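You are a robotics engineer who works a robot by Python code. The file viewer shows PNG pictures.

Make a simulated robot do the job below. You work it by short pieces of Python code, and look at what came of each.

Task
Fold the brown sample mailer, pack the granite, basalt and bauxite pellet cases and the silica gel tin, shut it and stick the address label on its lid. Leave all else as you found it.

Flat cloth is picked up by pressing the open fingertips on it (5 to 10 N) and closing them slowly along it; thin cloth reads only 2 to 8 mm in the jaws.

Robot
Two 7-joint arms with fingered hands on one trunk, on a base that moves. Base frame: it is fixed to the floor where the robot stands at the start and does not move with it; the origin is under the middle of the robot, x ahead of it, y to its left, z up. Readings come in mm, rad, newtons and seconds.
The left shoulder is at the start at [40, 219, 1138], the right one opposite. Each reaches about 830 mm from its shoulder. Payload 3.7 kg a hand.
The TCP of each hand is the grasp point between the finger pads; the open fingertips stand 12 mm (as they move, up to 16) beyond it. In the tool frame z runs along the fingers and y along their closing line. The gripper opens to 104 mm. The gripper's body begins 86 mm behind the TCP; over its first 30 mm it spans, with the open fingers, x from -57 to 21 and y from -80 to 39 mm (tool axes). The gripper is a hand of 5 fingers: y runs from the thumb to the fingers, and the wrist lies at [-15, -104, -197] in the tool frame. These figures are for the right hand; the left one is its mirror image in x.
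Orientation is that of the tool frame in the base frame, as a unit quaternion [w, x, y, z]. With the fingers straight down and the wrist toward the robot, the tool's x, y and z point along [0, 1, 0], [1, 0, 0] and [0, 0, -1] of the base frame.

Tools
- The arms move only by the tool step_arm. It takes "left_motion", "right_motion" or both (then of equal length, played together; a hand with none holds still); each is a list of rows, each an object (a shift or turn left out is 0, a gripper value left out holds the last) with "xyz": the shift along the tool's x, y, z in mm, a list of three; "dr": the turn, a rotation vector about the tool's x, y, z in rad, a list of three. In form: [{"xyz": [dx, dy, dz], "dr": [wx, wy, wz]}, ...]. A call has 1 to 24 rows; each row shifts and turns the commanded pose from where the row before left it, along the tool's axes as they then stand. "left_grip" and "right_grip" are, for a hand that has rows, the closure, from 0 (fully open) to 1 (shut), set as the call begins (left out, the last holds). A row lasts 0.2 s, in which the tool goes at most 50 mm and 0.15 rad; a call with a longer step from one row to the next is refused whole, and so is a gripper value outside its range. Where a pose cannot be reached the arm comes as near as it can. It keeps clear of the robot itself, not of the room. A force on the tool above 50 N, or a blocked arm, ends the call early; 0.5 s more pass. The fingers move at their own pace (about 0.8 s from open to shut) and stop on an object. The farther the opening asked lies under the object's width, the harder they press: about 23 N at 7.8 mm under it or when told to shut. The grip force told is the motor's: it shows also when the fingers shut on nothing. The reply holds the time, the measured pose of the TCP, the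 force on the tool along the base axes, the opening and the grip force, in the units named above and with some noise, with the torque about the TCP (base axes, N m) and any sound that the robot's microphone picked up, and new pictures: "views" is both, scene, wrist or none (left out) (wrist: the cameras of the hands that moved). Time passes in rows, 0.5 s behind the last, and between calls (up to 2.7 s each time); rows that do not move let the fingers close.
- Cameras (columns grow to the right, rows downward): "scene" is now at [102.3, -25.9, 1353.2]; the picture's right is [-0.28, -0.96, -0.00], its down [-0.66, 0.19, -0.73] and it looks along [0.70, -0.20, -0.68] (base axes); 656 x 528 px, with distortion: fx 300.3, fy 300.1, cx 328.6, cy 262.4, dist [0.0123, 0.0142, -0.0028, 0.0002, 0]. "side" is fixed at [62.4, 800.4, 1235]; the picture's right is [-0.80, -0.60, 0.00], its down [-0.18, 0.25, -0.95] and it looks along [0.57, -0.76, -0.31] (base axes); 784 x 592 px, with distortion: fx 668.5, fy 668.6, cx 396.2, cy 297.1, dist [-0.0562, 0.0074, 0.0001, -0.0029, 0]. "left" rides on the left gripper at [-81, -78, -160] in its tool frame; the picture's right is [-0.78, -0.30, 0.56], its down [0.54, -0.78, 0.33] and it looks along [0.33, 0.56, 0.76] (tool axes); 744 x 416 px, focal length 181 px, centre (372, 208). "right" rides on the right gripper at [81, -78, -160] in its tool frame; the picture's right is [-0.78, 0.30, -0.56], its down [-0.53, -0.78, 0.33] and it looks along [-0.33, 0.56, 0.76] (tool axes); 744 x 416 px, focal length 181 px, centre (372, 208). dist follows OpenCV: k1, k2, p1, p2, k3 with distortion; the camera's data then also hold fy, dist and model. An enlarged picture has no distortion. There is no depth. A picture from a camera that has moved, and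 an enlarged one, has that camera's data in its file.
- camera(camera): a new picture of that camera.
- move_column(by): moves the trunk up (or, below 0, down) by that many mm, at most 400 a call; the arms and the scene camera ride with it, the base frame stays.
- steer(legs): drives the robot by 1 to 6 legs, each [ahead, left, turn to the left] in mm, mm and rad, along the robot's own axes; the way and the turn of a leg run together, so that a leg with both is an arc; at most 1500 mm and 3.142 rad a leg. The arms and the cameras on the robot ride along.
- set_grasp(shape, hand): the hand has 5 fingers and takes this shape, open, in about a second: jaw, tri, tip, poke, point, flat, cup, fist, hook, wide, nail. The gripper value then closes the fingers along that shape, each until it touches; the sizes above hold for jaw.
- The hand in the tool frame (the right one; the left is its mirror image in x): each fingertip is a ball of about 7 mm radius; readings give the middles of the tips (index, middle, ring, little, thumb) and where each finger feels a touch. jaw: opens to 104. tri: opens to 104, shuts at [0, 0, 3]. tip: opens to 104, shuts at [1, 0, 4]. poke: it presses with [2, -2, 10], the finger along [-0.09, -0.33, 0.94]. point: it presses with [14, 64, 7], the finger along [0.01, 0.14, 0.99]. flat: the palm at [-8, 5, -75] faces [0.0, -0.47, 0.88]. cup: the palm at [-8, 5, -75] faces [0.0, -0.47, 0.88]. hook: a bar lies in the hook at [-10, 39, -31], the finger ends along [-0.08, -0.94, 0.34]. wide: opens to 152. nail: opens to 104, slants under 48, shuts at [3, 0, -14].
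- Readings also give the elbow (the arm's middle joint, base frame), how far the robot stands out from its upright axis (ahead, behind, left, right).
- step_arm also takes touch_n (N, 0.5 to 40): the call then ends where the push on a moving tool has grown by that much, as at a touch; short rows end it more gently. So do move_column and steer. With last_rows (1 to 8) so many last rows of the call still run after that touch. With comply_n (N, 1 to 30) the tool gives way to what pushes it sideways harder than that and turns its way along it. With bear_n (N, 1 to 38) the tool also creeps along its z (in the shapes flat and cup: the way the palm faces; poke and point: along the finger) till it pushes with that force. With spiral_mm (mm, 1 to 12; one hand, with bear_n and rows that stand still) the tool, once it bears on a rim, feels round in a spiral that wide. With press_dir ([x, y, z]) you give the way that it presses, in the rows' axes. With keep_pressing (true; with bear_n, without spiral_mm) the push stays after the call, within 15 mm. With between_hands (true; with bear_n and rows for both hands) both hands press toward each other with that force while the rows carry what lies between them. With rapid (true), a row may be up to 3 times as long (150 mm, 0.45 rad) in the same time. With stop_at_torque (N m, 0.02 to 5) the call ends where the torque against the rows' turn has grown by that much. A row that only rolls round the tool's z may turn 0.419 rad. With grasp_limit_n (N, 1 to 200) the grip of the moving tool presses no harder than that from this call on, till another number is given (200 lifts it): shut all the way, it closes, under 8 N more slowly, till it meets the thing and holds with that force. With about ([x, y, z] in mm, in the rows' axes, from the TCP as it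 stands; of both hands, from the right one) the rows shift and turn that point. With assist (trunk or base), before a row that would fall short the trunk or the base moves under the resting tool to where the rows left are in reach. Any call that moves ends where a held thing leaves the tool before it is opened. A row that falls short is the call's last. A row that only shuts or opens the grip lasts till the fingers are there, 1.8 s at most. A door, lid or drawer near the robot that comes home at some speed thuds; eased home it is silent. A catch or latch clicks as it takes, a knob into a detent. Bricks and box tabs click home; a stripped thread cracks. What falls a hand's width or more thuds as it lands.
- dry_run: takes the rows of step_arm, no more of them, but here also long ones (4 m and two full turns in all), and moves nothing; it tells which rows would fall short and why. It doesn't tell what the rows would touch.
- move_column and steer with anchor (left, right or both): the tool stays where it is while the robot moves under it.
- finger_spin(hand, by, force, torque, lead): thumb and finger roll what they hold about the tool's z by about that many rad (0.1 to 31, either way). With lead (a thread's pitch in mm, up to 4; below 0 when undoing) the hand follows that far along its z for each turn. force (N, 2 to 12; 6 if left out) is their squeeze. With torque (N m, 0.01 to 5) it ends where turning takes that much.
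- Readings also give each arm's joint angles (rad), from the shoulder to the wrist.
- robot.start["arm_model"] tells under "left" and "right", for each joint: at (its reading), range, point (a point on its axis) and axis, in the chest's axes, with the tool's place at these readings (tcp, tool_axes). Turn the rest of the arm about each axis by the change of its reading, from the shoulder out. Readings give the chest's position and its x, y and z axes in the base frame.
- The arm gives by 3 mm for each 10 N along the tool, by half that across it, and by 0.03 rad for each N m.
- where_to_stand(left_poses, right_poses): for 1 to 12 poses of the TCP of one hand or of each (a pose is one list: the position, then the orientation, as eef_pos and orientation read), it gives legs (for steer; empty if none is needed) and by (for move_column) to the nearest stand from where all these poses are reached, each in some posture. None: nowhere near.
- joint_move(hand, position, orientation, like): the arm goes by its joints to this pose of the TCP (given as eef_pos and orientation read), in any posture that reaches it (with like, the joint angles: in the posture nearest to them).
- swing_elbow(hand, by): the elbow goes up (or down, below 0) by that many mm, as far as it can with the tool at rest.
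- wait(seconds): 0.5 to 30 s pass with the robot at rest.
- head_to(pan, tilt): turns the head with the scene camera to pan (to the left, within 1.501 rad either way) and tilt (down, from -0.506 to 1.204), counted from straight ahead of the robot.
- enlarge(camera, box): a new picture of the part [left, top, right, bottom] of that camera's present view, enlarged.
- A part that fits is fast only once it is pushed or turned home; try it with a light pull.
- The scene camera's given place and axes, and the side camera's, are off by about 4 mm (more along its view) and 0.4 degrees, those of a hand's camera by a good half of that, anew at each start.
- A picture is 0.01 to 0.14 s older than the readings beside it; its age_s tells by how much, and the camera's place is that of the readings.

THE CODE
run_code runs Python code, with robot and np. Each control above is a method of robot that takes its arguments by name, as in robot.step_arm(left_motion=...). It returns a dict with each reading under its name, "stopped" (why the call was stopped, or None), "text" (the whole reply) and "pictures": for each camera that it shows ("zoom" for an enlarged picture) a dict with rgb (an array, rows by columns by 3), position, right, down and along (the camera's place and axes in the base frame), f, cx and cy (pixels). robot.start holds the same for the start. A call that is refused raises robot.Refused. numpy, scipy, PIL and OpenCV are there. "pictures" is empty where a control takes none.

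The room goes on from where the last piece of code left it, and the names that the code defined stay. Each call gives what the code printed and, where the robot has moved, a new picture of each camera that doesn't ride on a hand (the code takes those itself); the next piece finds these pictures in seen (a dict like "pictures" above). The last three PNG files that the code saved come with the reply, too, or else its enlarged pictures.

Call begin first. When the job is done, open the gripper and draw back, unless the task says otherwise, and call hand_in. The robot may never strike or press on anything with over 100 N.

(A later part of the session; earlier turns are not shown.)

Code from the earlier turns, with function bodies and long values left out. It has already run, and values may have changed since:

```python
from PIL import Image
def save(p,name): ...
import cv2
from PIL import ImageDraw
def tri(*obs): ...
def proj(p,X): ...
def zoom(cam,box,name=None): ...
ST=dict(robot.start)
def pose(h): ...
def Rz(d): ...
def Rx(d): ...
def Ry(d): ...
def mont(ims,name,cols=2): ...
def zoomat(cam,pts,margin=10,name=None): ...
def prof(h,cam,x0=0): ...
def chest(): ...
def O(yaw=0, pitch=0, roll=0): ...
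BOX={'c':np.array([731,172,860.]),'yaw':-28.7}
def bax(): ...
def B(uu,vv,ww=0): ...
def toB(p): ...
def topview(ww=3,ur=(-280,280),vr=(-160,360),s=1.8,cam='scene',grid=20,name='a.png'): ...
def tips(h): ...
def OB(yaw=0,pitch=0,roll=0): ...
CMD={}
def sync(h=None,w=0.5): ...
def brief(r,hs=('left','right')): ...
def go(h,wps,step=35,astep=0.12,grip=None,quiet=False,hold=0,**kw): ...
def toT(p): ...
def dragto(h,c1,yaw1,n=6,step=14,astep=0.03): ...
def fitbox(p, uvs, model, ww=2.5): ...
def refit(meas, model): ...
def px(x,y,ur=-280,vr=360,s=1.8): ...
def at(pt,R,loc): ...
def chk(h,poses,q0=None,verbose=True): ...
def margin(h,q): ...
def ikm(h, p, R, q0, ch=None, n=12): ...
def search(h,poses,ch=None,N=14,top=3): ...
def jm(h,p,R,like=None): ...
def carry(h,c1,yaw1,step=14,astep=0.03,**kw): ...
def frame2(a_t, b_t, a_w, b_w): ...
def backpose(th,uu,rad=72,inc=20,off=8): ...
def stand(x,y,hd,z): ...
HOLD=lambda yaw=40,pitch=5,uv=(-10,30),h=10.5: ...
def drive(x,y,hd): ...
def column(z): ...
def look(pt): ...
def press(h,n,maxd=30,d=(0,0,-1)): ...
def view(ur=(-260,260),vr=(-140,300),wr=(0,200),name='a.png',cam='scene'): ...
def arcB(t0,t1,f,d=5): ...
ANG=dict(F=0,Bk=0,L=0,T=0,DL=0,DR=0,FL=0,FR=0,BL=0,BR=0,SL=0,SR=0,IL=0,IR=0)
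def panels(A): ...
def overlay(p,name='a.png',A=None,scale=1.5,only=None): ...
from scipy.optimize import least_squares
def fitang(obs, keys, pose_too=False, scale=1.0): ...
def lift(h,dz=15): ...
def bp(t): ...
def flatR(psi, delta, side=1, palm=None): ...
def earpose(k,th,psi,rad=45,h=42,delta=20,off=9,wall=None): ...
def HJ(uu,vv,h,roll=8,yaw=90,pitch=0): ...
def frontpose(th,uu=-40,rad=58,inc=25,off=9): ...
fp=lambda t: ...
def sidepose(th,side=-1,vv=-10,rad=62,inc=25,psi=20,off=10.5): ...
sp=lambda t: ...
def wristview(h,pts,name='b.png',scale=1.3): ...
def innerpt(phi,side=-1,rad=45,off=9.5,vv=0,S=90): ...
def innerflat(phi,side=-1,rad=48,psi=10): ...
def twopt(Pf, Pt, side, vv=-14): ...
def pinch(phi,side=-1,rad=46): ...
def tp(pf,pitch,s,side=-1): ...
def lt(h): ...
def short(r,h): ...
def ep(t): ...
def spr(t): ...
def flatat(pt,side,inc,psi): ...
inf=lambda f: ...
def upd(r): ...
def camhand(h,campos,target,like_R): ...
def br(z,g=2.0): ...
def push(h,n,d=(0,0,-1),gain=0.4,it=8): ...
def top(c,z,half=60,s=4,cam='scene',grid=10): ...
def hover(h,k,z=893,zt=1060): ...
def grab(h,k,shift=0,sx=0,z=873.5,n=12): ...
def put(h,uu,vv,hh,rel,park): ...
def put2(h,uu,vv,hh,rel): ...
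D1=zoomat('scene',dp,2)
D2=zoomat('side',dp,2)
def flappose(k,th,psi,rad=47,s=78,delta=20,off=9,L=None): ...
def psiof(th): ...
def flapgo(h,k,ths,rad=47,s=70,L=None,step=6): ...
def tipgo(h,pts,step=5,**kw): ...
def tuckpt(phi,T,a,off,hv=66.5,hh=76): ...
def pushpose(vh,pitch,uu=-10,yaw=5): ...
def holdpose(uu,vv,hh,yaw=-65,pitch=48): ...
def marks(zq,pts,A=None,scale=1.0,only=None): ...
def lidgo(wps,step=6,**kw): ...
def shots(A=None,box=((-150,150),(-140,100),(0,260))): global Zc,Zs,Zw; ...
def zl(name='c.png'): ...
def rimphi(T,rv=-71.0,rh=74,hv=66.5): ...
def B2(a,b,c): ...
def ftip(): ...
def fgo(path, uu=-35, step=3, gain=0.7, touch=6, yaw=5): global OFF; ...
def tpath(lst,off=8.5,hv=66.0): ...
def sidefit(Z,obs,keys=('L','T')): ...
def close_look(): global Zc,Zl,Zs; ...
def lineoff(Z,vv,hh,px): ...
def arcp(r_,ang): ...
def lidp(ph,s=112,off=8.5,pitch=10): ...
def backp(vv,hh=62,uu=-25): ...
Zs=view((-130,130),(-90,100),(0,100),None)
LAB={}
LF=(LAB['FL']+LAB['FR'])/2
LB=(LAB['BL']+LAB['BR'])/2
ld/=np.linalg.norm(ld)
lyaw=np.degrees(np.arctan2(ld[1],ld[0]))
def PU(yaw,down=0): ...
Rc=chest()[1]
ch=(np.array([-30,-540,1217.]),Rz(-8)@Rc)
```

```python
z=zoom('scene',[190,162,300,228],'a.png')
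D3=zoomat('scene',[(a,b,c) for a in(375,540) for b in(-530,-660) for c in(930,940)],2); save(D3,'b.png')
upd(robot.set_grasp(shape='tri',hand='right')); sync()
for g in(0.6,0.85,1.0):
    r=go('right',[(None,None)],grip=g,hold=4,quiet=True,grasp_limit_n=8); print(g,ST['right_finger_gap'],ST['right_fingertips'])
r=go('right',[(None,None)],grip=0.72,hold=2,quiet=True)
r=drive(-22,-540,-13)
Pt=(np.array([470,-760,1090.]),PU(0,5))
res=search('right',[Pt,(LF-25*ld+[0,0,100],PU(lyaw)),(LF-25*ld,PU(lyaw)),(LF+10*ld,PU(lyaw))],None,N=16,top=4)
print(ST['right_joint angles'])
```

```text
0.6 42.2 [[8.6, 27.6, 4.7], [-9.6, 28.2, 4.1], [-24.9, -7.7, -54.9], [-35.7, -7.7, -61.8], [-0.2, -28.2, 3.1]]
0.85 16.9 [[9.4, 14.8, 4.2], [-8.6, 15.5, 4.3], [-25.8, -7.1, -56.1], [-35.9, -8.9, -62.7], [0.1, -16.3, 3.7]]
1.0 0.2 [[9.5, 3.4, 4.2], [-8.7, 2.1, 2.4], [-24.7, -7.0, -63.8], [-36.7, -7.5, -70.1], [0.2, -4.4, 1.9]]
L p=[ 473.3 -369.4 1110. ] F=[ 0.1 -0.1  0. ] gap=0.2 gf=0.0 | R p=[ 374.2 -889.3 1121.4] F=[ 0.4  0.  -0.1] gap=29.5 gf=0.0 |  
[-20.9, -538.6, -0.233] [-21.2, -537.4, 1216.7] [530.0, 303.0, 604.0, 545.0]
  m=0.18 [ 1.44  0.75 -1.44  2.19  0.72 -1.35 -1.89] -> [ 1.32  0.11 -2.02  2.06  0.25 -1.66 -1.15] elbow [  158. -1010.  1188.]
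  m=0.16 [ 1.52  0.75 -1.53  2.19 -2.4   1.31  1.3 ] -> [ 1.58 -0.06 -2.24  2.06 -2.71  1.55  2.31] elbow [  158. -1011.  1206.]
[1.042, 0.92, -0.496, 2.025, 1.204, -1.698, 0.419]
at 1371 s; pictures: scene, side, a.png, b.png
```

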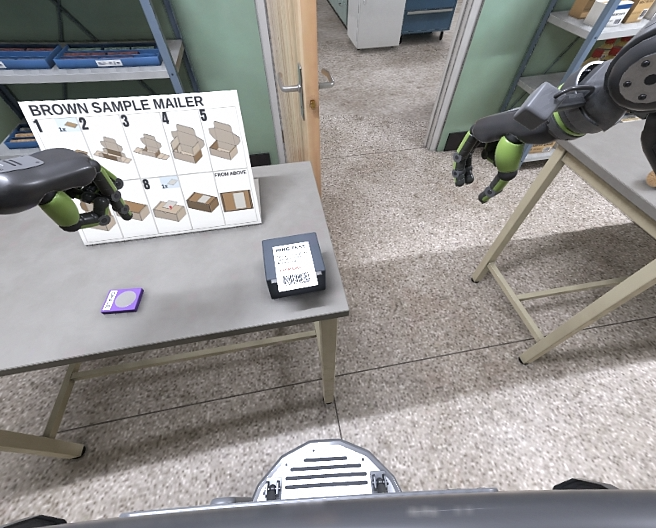

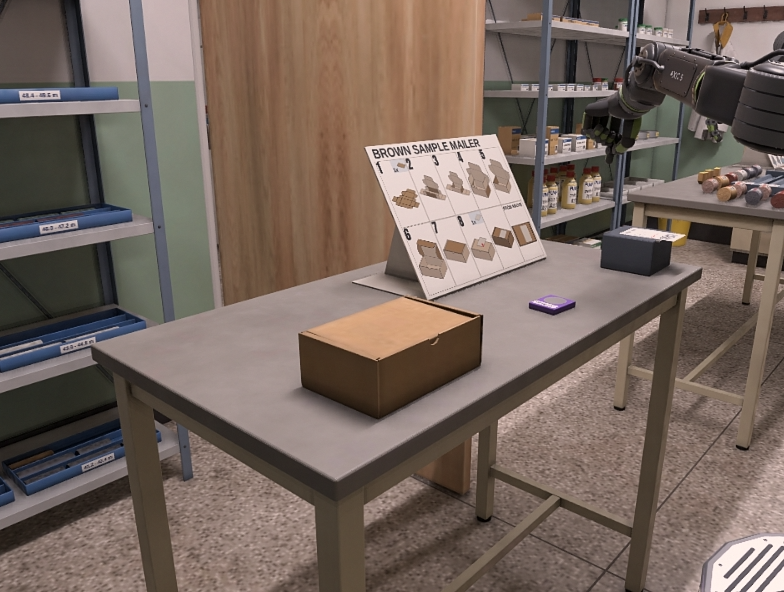

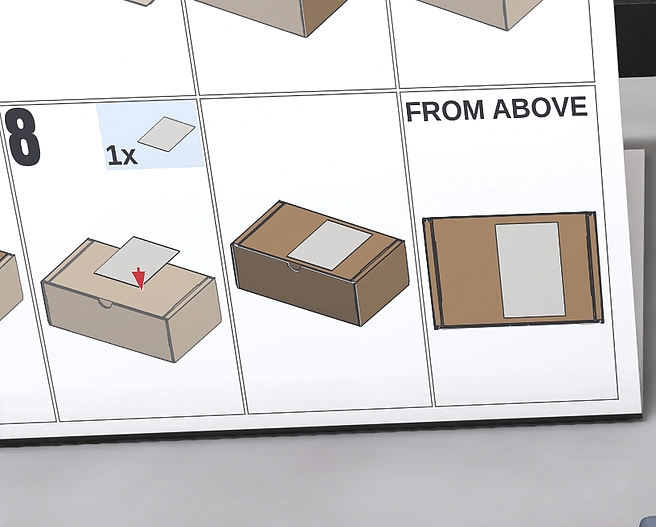

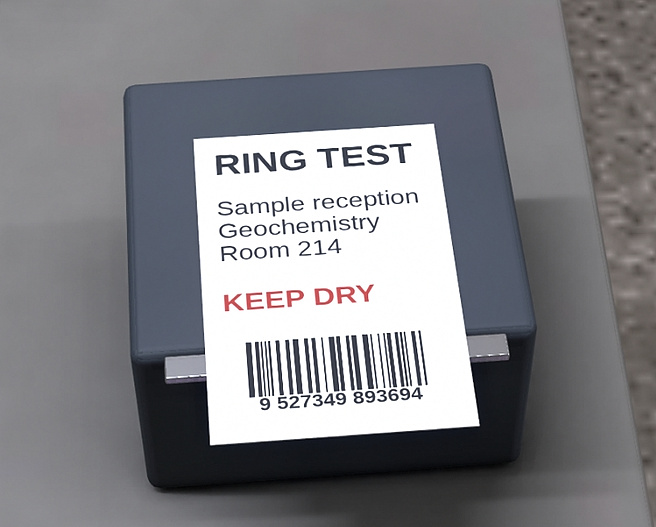

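```python
z=zoom('scene',[183,180,258,222],'a.png')
z2=zoom('scene',[215,185,257,217],'b.png')
```

```text
at 1371 s; pictures: a.png, b.png
```

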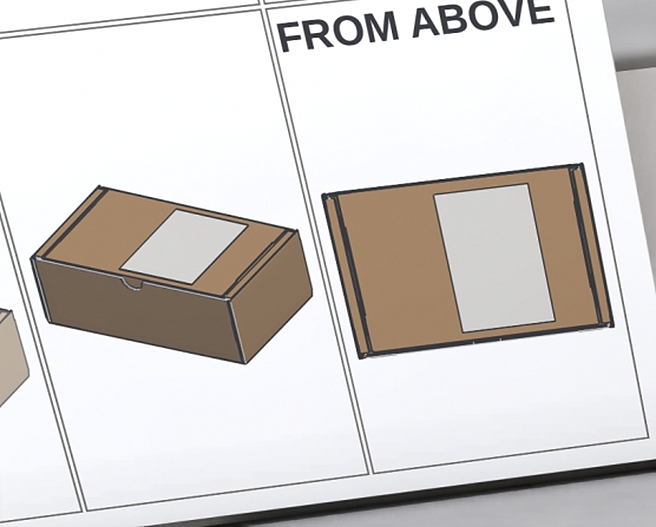

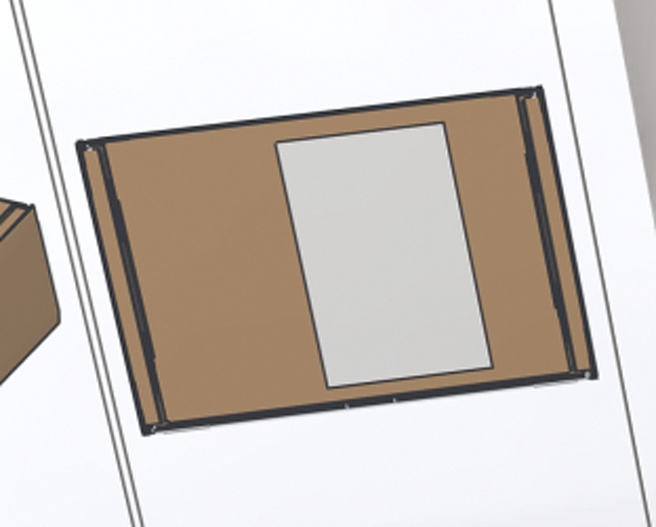

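```python
r=robot.camera(camera='scene'); ps=r['pictures']['scene']; save(ps,'a.png')
z=zoomat('scene',[LAB[k] for k in LAB]+[[420,-540,860],[420,-660,860],[600,-600,960]],30); save(z,'b.png')
print(ST['head pan, tilt'])
```

```text
[-0.045, 0.908]
at 1371 s; pictures: a.png, b.png
```

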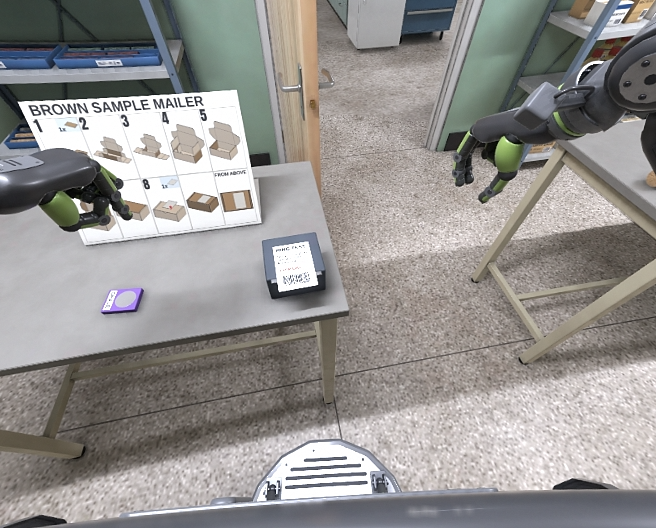

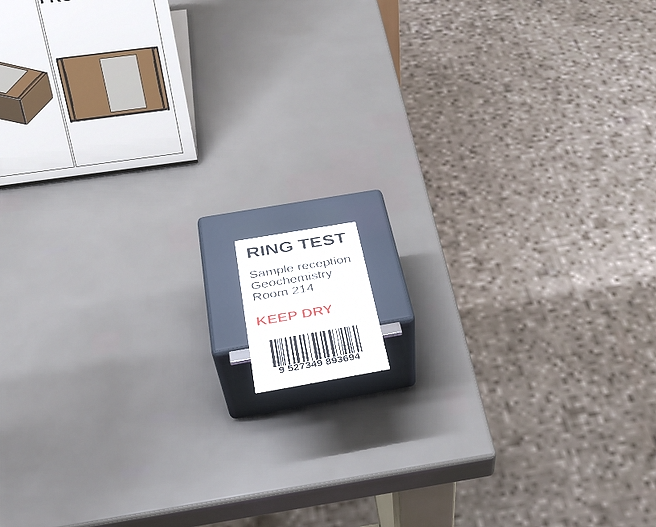

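```python
Pt=(np.array([470,-760,1090.]),PU(0,5))
r=jm('right',*Pt,like=[1.44,0.75,-1.44,2.19,0.72,-1.35,-1.89])
print(tips('right'), ST['right_elbow'])
Rl=PU(lyaw)
chk('right',[(LF-25*ld+[0,0,100],Rl),(LF-25*ld,Rl),(LF+10*ld,Rl)])
```

```text
R p=[ 469.9 -758.8 1090.4] F=[-0.9 -0.7  0.7] gap=29.5 gf=0.1 |  
   q [1.44, 0.735, -1.429, 2.187, 0.733, -1.375, -1.888]
[[ 471.616 -768.649 1068.375]
 [ 471.561 -750.149 1068.445]
 [ 414.658 -734.468 1102.871]
 [ 408.675 -723.552 1105.297]
 [ 475.191 -759.564 1112.214]] [159.6, -1013.1, 1183.5]
[ 362. -594. 1037.] e=0.000 [ 1.32  0.12 -1.7   2.3   0.39 -1.96 -1.32] elbow [ 260. -845. 1135.]
[ 362. -594.  937.] e=0.000 [ 1.19  0.13 -1.95  2.15  0.15 -1.8  -1.23] elbow [ 244. -847. 1089.]
[ 397. -597.  937.] e=0.000 [ 1.22  0.15 -1.92  2.07  0.18 -1.69 -1.27] elbow [ 246. -854. 1100.]
at 1374 s; pictures: scene, side
```

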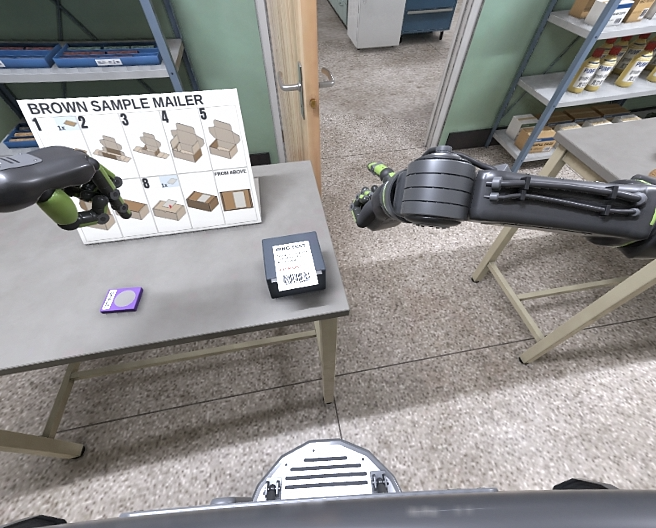

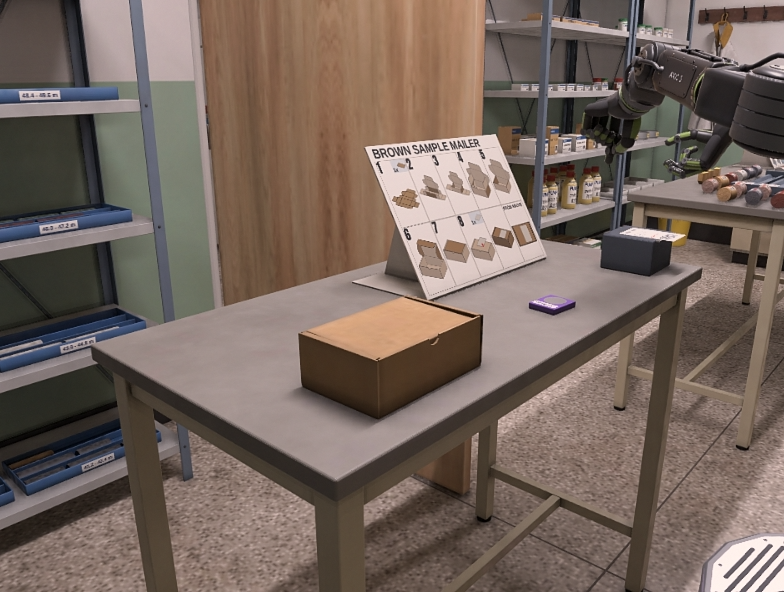

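```python
go('right',[(LF-35*ld+[0,0,100],Rl)],step=25,astep=0.1)
go('right',[(LF-35*ld+[0,0,2],Rl)],step=15,touch_n=5)
sync('right'); print(np.round(tips('right'),1), ST['right_joint angles'])
Zw=robot.camera(camera='right')['pictures']['right']
pts=[LAB[k] for k in LAB]+list(tips('right')[[0,1,4]])
Zs=zoomat('scene',pts,30); Zc=zoomat('side',pts,20); Zr=zoomat('right',pts,25)
def mk(z,pts,rad=3):
    I=Image.fromarray(np.asarray(z['rgb']).astype(np.uint8)); d=ImageDraw.Draw(I)
    for t in pts:
        x,y=proj(z,t)[0]; d.ellipse([x-rad,y-rad,x+rad,y+rad],outline=(255,0,0))
    return I
mk(Zs,pts).save('a.png'); mk(Zc,pts).save('b.png'); mk(Zr,pts).save('c.png')
```

```text
R p=[ 351.4 -594.5 1037.1] F=[ 0.2  1.1 -0.1] gap=29.5 gf=0.0 |  
     err [-0.6 -0.7 -0.3] 0.2
R p=[ 352.9 -593.7  940.1] F=[-0.7 -0.2 -0.8] gap=29.5 gf=0.1 |  
     err [0.9 0.1 0.7] 0.1
[[ 355.9 -603.3  918.6]
 [ 356.9 -584.9  918.7]
 [ 298.2 -565.7  947.9]
 [ 292.7 -554.5  949.8]
 [ 356.1 -594.3  962.6]] [1.141, 0.129, -1.927, 2.176, 0.119, -1.848, -1.267]
at 1381 s; pictures: scene, side, a.png, b.png, c.png
```

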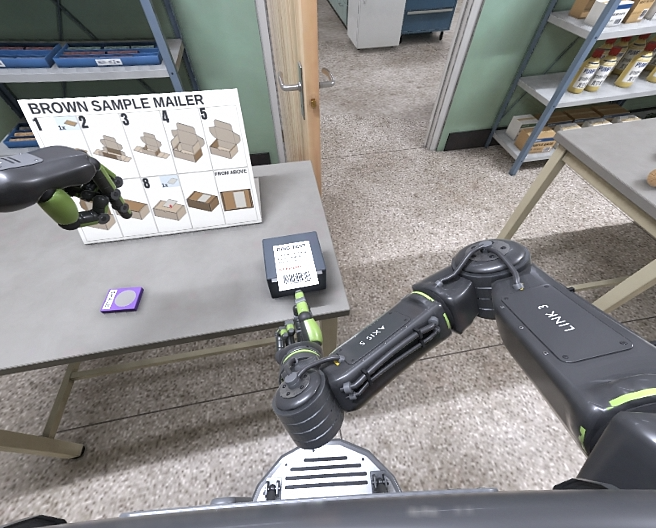

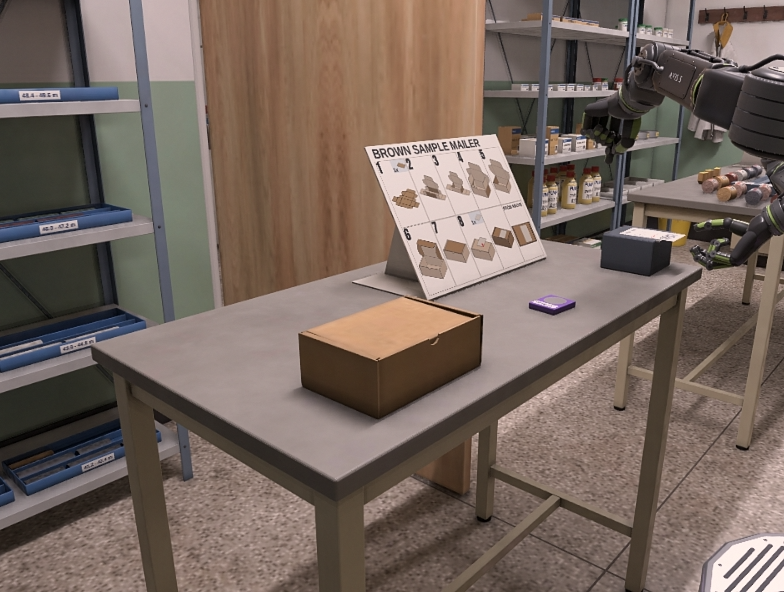

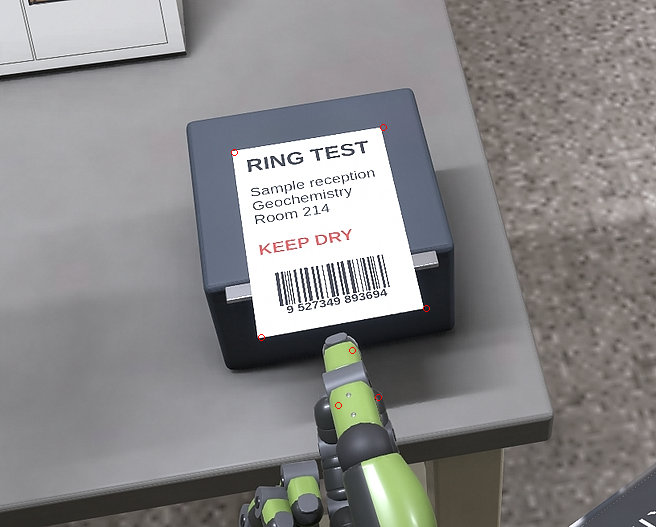

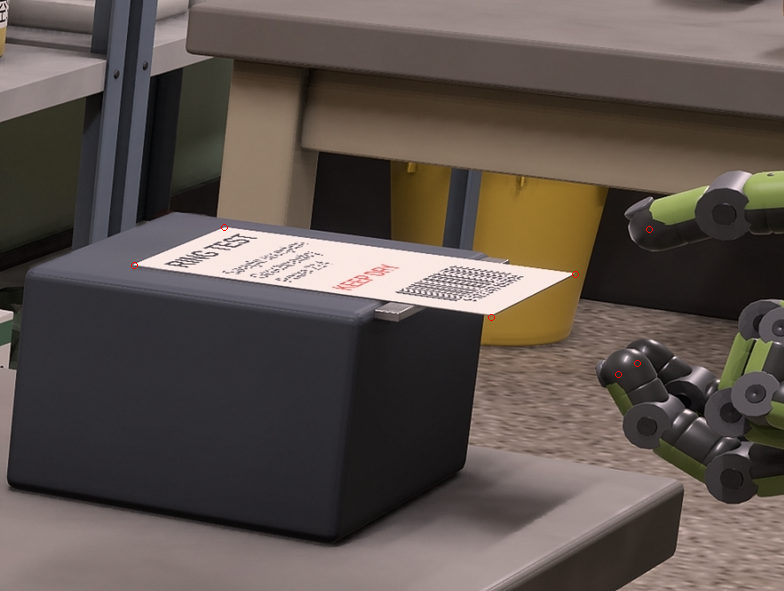

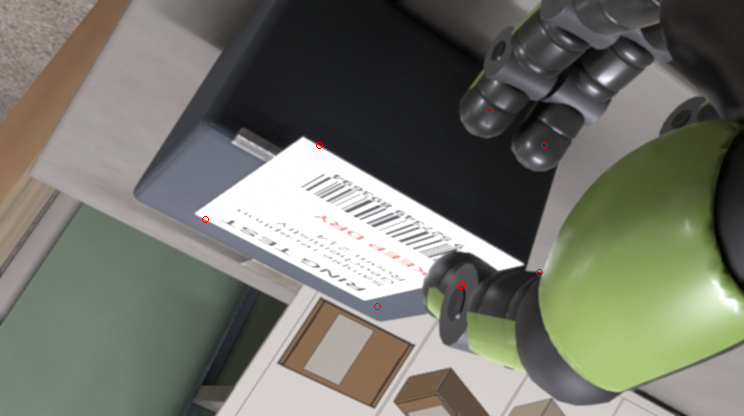

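```python
def refine_quad(z,quad,use=None,w=6,frac=(0.1,0.9)):
    g=np.asarray(z['rgb']).astype(np.float32).min(2)
    quad=np.array(quad,float); c=quad.mean(0); L=[]
    for i in range(4):
        a,b=quad[i],quad[(i+1)%4]; t=(b-a)/np.linalg.norm(b-a); n=np.array([t[1],-t[0]])
        if n@((a+b)/2-c)<0: n=-n
        f0,f1=frac if use is None else use[i]
        P=[]
        for s in np.linspace(f0,f1,25):
            q=a+(b-a)*s; ds=np.arange(-w,w+.01,0.25); xy=(q[None]+ds[:,None]*n[None]).astype(np.float32)
            val=cv2.remap(g,xy[:,0][None],xy[:,1][None],cv2.INTER_LINEAR)[0]
            hi=val[:6].mean(); lo=val[-6:].mean()
            if hi-lo<25: continue
            k=np.where(val<(hi+lo)/2)[0][0]; P.append(q+n*ds[k])
        P=np.array(P); m=P.mean(0); d=np.linalg.svd(P-m)[2][0]; L.append((m,d))
    out=[]
    for i in range(4):
        (m1,d1),(m2,d2)=L[i-1],L[i]; s=np.linalg.solve(np.array([d1,-d2]).T,m2-m1); out.append(m1+s[0]*d1)
    return np.array(out)
qw=refine_quad(Zr,[(303,137),(525,263),(368,300),(195,213)],use=[(0.05,0.9),(0.72,0.95),(0.1,0.9),(0.1,0.9)])
print(qw)
qs=refine_quad(Zs,[(424,309),(258,337),(233,151),(382,127)]); print(qs)
qc=refine_quad(Zc,[(574,273),(491,315),(135,265),(226,227)],w=4); print(qc)
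def labc(x,W=76,Lg=114):
    R=Rz(x[3])@Ry(x[4] if len(x)>4 else 0)@Rx(x[5] if len(x)>5 else 0)
    return np.array(x[:3])+np.array([[0,-W/2,0],[0,W/2,0],[Lg,W/2,0],[Lg,-W/2,0]])@R.T
qw2=np.array([qw[0],(525,263),qw[2],qw[3]])
for nm,z,q in [('w',Zr,qw2),('s',Zs,qs),('c',Zc,qc)]:
    s=least_squares(lambda x:(proj(z,labc(x))-q).ravel(),list(LF)+[lyaw]); print(nm,np.round(s.x,1),np.round(s.fun,1))
print([ (np.round(tri((Zr,qw2[i]),(Zs,qs[i]))[0],1)) for i in range(4)])
```

```text
[[302.732 135.868]
 [525.784 264.216]
 [363.238 300.67 ]
 [192.999 213.31 ]]
[[423.628 308.112]
 [257.186 337.897]
 [231.392 150.696]
 [380.182 126.642]]
[[575.079 272.815]
 [491.735 314.633]
 [131.555 264.282]
 [224.66  226.384]]
w [ 388.8 -600.8  936.6   -3.7] [-0.3 -0.4 -0.5  1.6  0.8 -0.4  0.3 -1.1]
s [ 386.5 -594.3  939.    -3.5] [-0.2 -0.   0.2  0.1 -0.  -0.2  0.   0. ]
c [ 386.7 -594.2  938.2   -3.8] [-0.3  1.3  0.3  0.4  0.3 -1.4 -0.3 -0.4]
[array([ 388.1, -635.7,  934.8]), array([ 394.7, -558.3,  933.2]), array([ 508.4, -566.3,  934.7]), array([ 502.3, -642.9,  935.5])]
at 1381 s; pictures: none, as the robot has not moved
```

```python
LF2=np.array([388,-599.5,936.4]); lyaw=-3.7; ld=Rz(lyaw)@np.array([1.,0,0]); Rl=PU(lyaw)
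go('right',[(LF2-25*ld,Rl)],step=8,touch_n=3)
go('right',[(LF2+6.5*ld,Rl)],step=6,touch_n=2)
sync('right'); print(np.round(tips('right'),1), ST['right_joint angles'], ST.get('right_touch'))
pts=list(labc(list(LF2)+[lyaw]))+list(tips('right')[[0,1,4]])
Zs=zoomat('scene',pts,20); Zc=zoomat('side',pts,12); Zr=zoomat('right',pts,25)
mk(Zs,pts).save('a.png'); mk(Zc,pts).save('b.png'); mk(Zr,pts).save('c.png')
```

```text
R p=[ 363.2 -598.1  934.6] F=[ 0.7 -0.4 -0.8] gap=29.5 gf=0.1 |  
     err [ 0.1 -0.2 -1.8] 0.2
R p=[ 393.3 -601.2  935.5] F=[-0.8 -0.2  0. ] gap=29.5 gf=0.1 |  
     err [-1.2 -1.3 -0.9] 0.3
[[ 396.  -610.6  913.8]
 [ 397.  -592.1  913.9]
 [ 338.3 -573.2  943.2]
 [ 332.7 -562.   945.1]
 [ 396.2 -601.8  957.8]] [1.178, 0.171, -1.894, 2.082, 0.147, -1.703, -1.302] [None, [-14.3, 20.8, 1.4], None, None, None]
at 1384 s; pictures: scene, side, a.png, b.png, c.png
```

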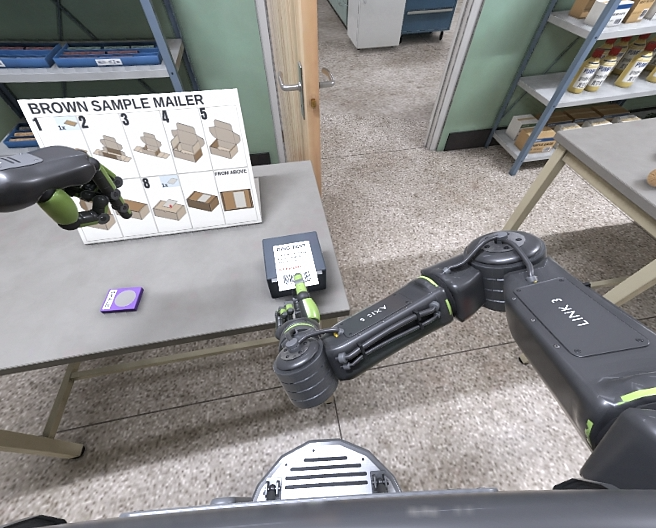

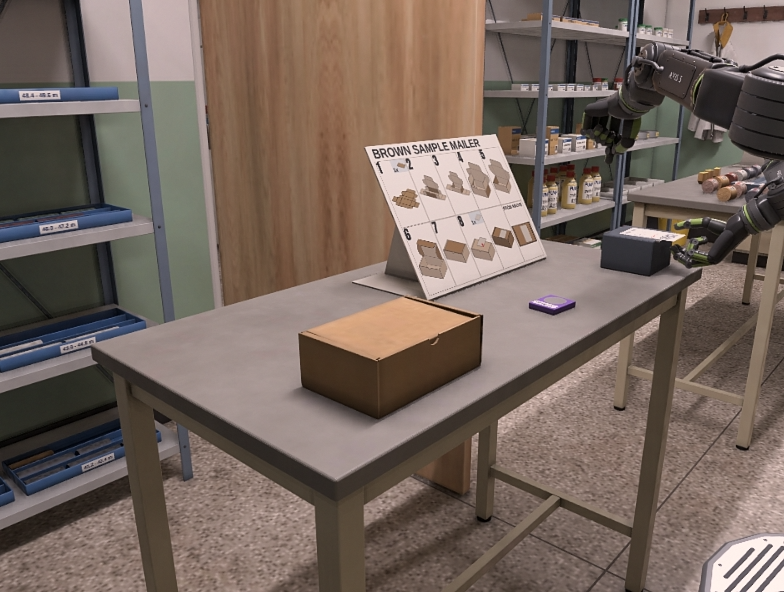

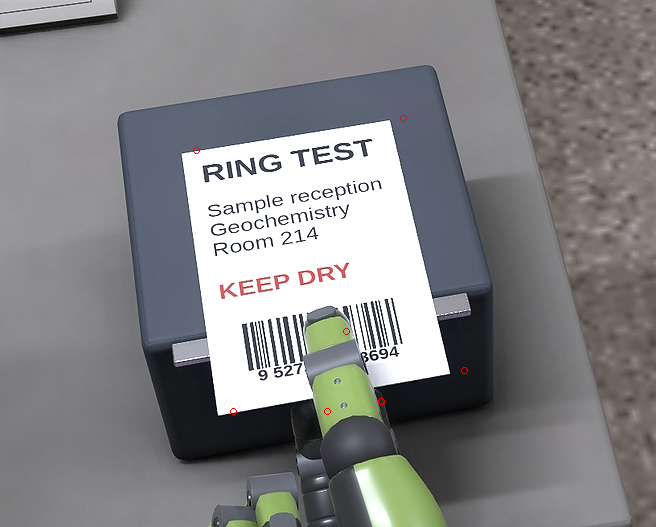

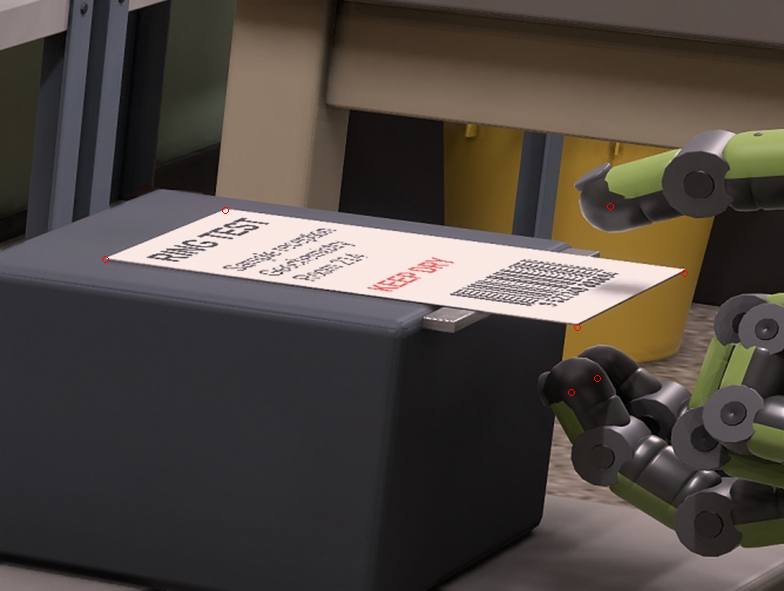

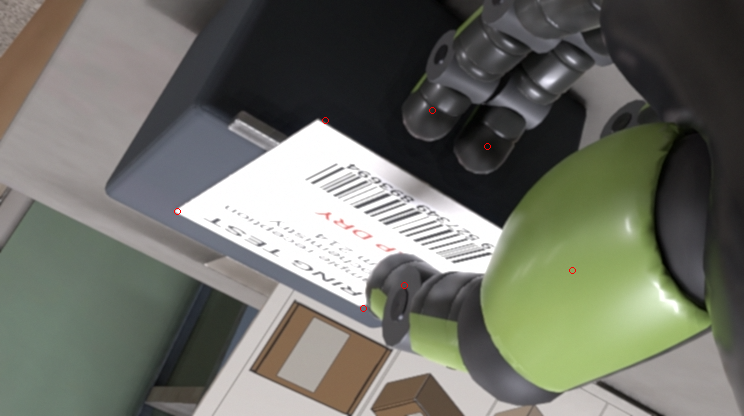

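```python
p,R=CMD['right']
ST.pop('right_touch',None)
go('right',(p+[1.5,1.0,1.0],Rl),grip=0.9,hold=2)
print(np.round(tips('right'),1), ST.get('right_touch'))
r=upd(robot.step_arm(right_motion=[{}]*5,right_grip=1.0,grasp_limit_n=8)); print(r['text'])
print(np.round(tips('right'),1))
Zs=zoomat('scene',pts,20); Zc=zoomat('side',pts,12); Zr=zoomat('right',pts,25)
mk(Zs,pts[:4]).save('a.png'); mk(Zc,pts[:4]).save('b.png'); mk(Zr,pts[:4]).save('c.png')
```

```text
R p=[ 395.5 -600.4  936.5] F=[-0.6  0.6 -0.2] gap=11.2 gf=0.2 |  left_mean force: [0.21, 0.18, -0.28] / right_mean force: [-0.02, -0.16, 0.04]
     err [ 1.1 -0.3  0. ] 0.4
[[ 399.2 -608.5  925.1]
 [ 400.2 -592.1  925.8]
 [ 341.9 -572.5  943.4]
 [ 335.7 -560.5  944.2]
 [ 397.8 -601.1  949.1]] None
time_s: 1387.1
left_eef_pos: [472.8, -369.1, 1109.0]
left_orientation: [0.16, 0.9, 0.399, 0.071]
left_wrist_force: [-0.1, 0.1, 0.0]
left_mean force: [0.05, -0.09, -0.02]
left_wrist_torque: [0.01, -0.05, -0.03]
left_finger_gap: 0.2
left_grasp_force: 0.2
left_shape: poke
left_fingertips: [[-3.0, -0.2, 2.9], [9.1, -3.8, -47.2], [25.1, -8.3, -55.3], [38.1, -8.5, -61.5], [-6.5, -2.8, -41.1]]
left_joint angles: [0.693, 1.529, -0.501, 2.217, 1.449, -0.764, 0.244]
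left_elbow: [164.0, -33.9, 1208.0]
right_eef_pos: [395.5, -600.4, 936.4]
right_orientation: [0.486, -0.484, 0.516, -0.514]
right_wrist_force: [-0.5, -0.2, 0.6]
right_mean force: [-0.08, 0.08, -0.07]
right_wrist_torque: [0.0, 0.02, -0.02]
right_finger_gap: 0.0
right_grasp_force: 8.1
right_shape: tri
right_fingertips: [[8.8, 4.6, 4.2], [-8.6, 4.3, 4.5], [-25.3, -6.9, -62.6], [-36.3, -6.7, -67.8], [0.0, -6.1, 2.9]]
right_touch: [[9.2, -0.2, 3.0], [-9.5, 0.0, 2.8], -, -, [0.3, -1.2, 2.5]]
right_joint angles: [1.18, 0.169, -1.888, 2.077, 0.152, -1.7, -1.306]
right_elbow: [237.9, -862.0, 1088.5]
right joints allow a turn about the tool's z of: [4.538, -1.047]
trunk travel left (down, up): [-454.0, 18.0]
robot x, y, heading: [-20.9, -538.6, -0.233]
stands out: [482.0, 306.0, 606.0, 322.0]
chest position: [-21.2, -537.7, 1214.9]
chest axes: [[0.9735, -0.2288, -0.0016], [0.2288, 0.9735, -0.0019], [0.0019, 0.0015, 1.0]]
head pan, tilt: [-0.045, 0.908]
[[ 399.2 -609.4  931.8]
 [ 400.5 -592.1  932.1]
 [ 334.5 -571.4  943.4]
 [ 330.  -560.1  943.3]
 [ 398.4 -600.6  942.5]]
at 1387 s; pictures: scene, side, a.png, b.png, c.png
```

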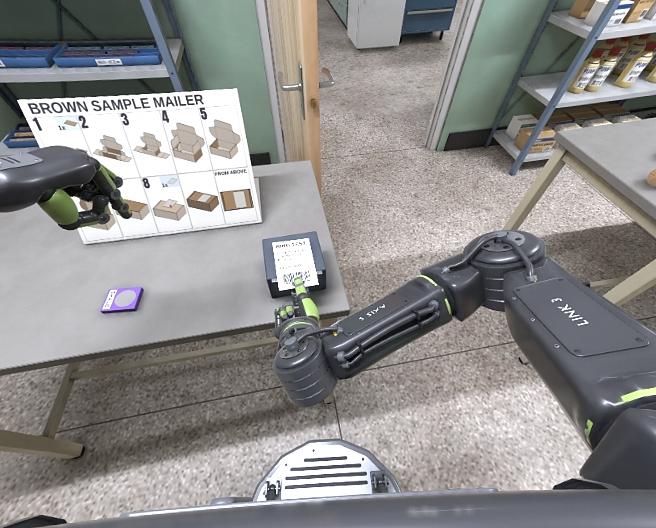

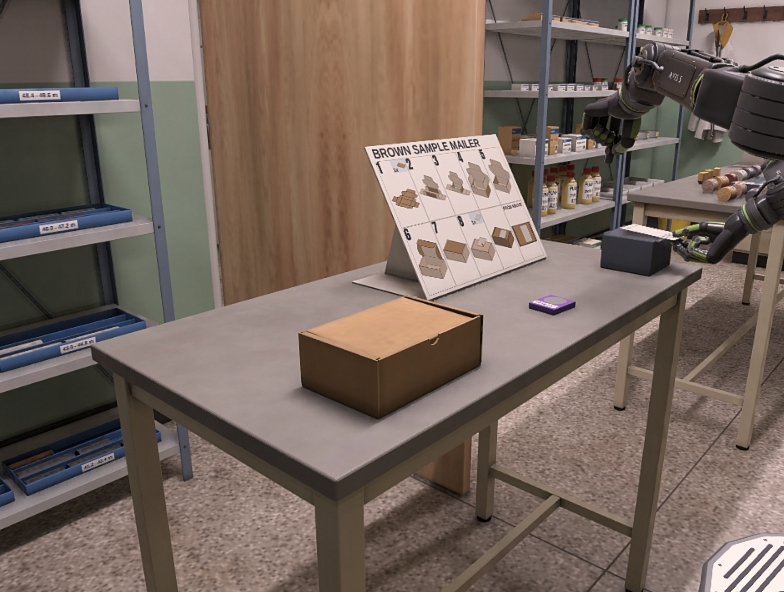

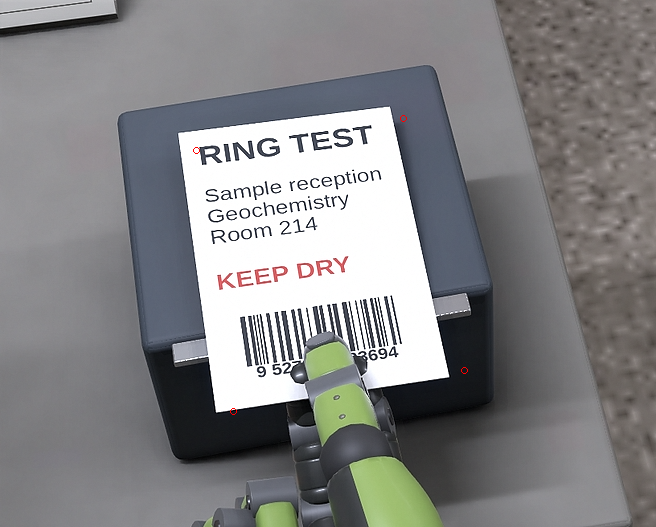

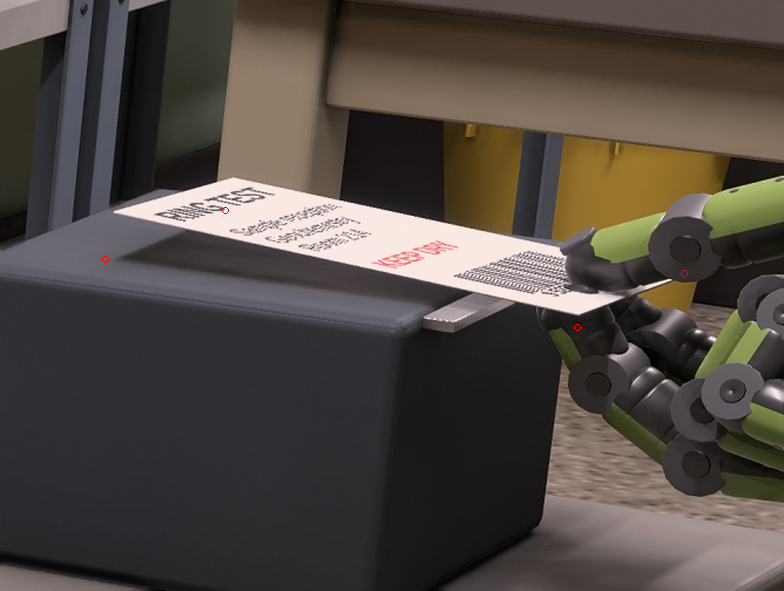

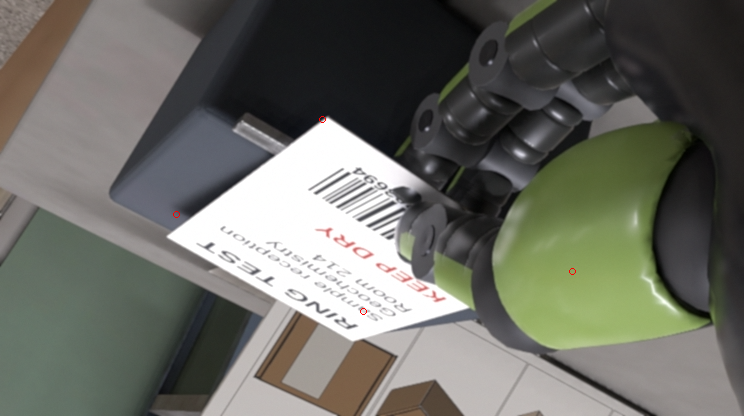

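```python
p,R=CMD['right']
go('right',[(p+[-3,0,10],R)],step=3,touch_n=3)
go('right',[(p+[-10,0,60],R)],step=8)
sync('right'); print(ST['right_touch'],ST['right_finger_gap'],ST['right_grasp_force'])
pr,Rr=pose('right')
guess=labc(list(pr-6.5*ld)+[lyaw,-7,0])
pts=list(guess)
Zs=zoomat('scene',pts,20); Zc=zoomat('side',pts,12); Zr=zoomat('right',pts,25)
mk(Zs,pts[:4]).save('a.png'); mk(Zc,pts[:4]).save('b.png'); mk(Zr,pts[:4]).save('c.png')
```

```text
R p=[ 393.1 -599.4  945.7] F=[-0.5  0.3 -0.3] gap=0.0 gf=8.3 |  right_touch: [[9.2, -0.3, 3.2], [-9.5, 0.1, 3.4], -, -, [0.0, -0.2, 3.9]]
     err [ 1.7  0.7 -0.8] 0.3
R p=[ 384.7 -598.6  997.3] F=[-0.8 -0.7  0.4] gap=0.0 gf=7.6 |  right_touch: [[9.7, 0.6, 3.0], [-9.1, 0.3, 3.0], -, -, [-0.6, -0.5, 3.4]]
     err [0.3 1.5 0.8] 0.2
[[9.1, 0.1, 2.9], [-9.2, 0.2, 3.2], None, None, [0.5, -1.5, 3.0]] 0.0 7.7
at 1391 s; pictures: scene, side, a.png, b.png, c.png
```

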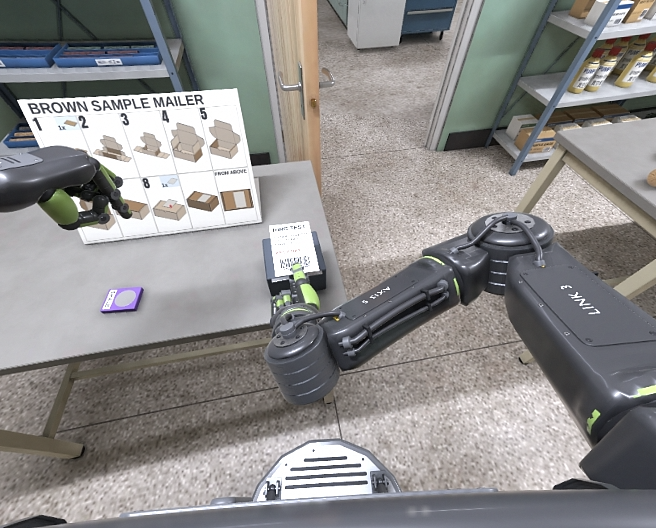

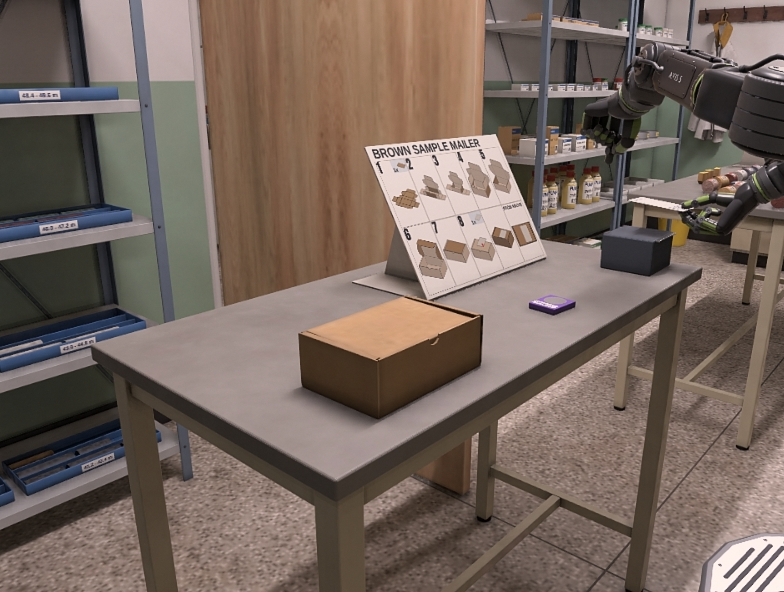

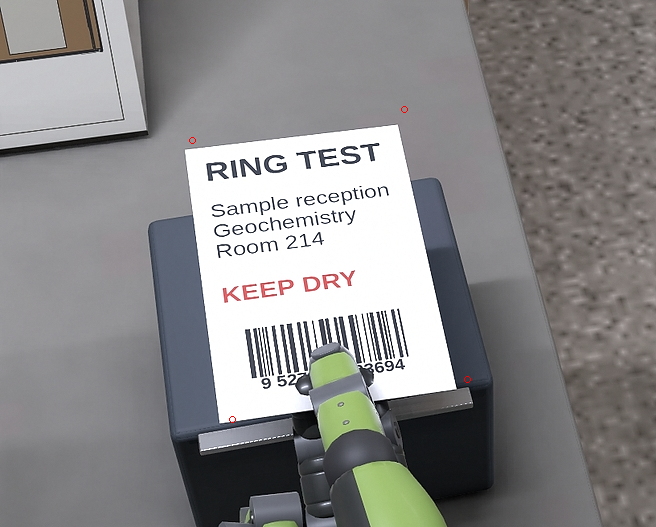

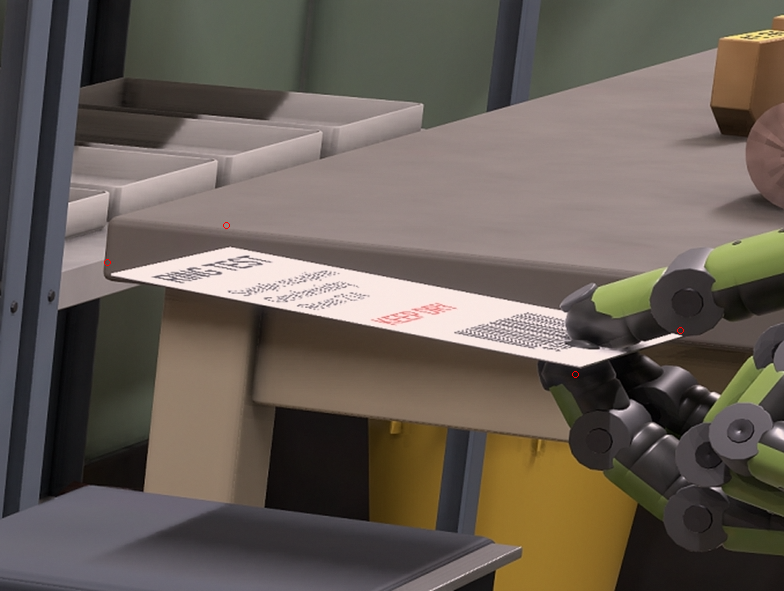

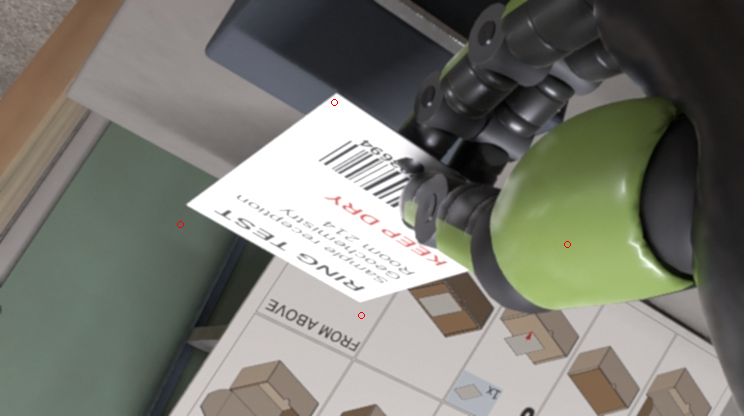

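```python
qs=refine_quad(Zs,[(456,391),(220,423),(185,149),(399,124)],use=[(0.7,0.95),(0.1,0.9),(0.1,0.9),(0.1,0.9)]); print(qs)
qc=np.array([(682,334),(580,366),(110,273),(230,247)],float)
qw=np.array([(337,93),(np.nan,np.nan),(360,301),(187,204)])
def fitlab(obs,x0):
    def f(x):
        P=labc(x); out=[]
        for z,q,wt in obs:
            e=(proj(z,P)-q); out.append(wt*e[~np.isnan(e)].ravel())
        return np.concatenate(out)
    s=least_squares(f,x0); return s.x,s.fun
x0=list(pr-6.5*ld)+[lyaw,-5,0]
for nm,obs in [('s',[(Zs,qs,1)]),('c',[(Zc,qc,1)]),('sc',[(Zs,qs,1),(Zc,qc,1)]),('w',[(Zr,qw,1)])]:
    x,e=fitlab(obs,x0); print(nm,np.round(x,1),np.round(e,1),'in tool',np.round(Rr.T@(x[:3]-pr),1))
print(pr, Rr)
box=None
def wristlab(name=None):
    z=zoom('right',WB); 
    if name: save(z,name)
    return z
P=robot.camera(camera='right')['pictures']['right']; uv=proj(P,guess); WB=[uv[:,0].min()-30,uv[:,1].min()-20,uv[:,0].max()+10,uv[:,1].max()+35]
z1=wristlab(); upd(robot.wait(seconds=5)); z2=wristlab()
mont([Image.fromarray(z1['rgb']),Image.fromarray(z2['rgb'])],'a.png',1)
```

```text
[[455.77  387.474]
 [219.145 423.284]
 [184.156 149.147]
 [397.591 124.097]]
s [ 375.9 -593.8  998.5   -4.1   -4.7    1.9] [ 0.2  0.5 -0.2 -0.4  0.2  0.4 -0.3 -0.4] in tool [-4.2 -1.6 -9. ]
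c [ 379.4 -606.7  996.1   -4.2   -4.7    2.1] [ 1.2  0.2 -1.1 -0.2  1.2  0.2 -1.3 -0.2] in tool [ 8.4  0.8 -4.6]
sc [ 376.1 -593.8  998.2   -4.2   -4.7    2.2] [ 0.1  1.  -0.2 -0.8  0.6  0.   0.1  0.2  3.6  0.6  0.4  0.3 -1.6 -0.3 -2.9 -0.8] in tool [-4.2 -1.3 -8.8]
w [ 380.5 -598.3  994.7   -4.3   -4.9    1.9] [ 0. -0.  0.  0. -0.  0.] in tool [-0.   2.2 -4.1]
[ 384.6 -598.6  996.9] [[-0.067  0.003  0.998]
 [-0.998 -0.003 -0.067]
 [ 0.003 -1.     0.003]]
at 1396 s; pictures: scene, side, a.png
```

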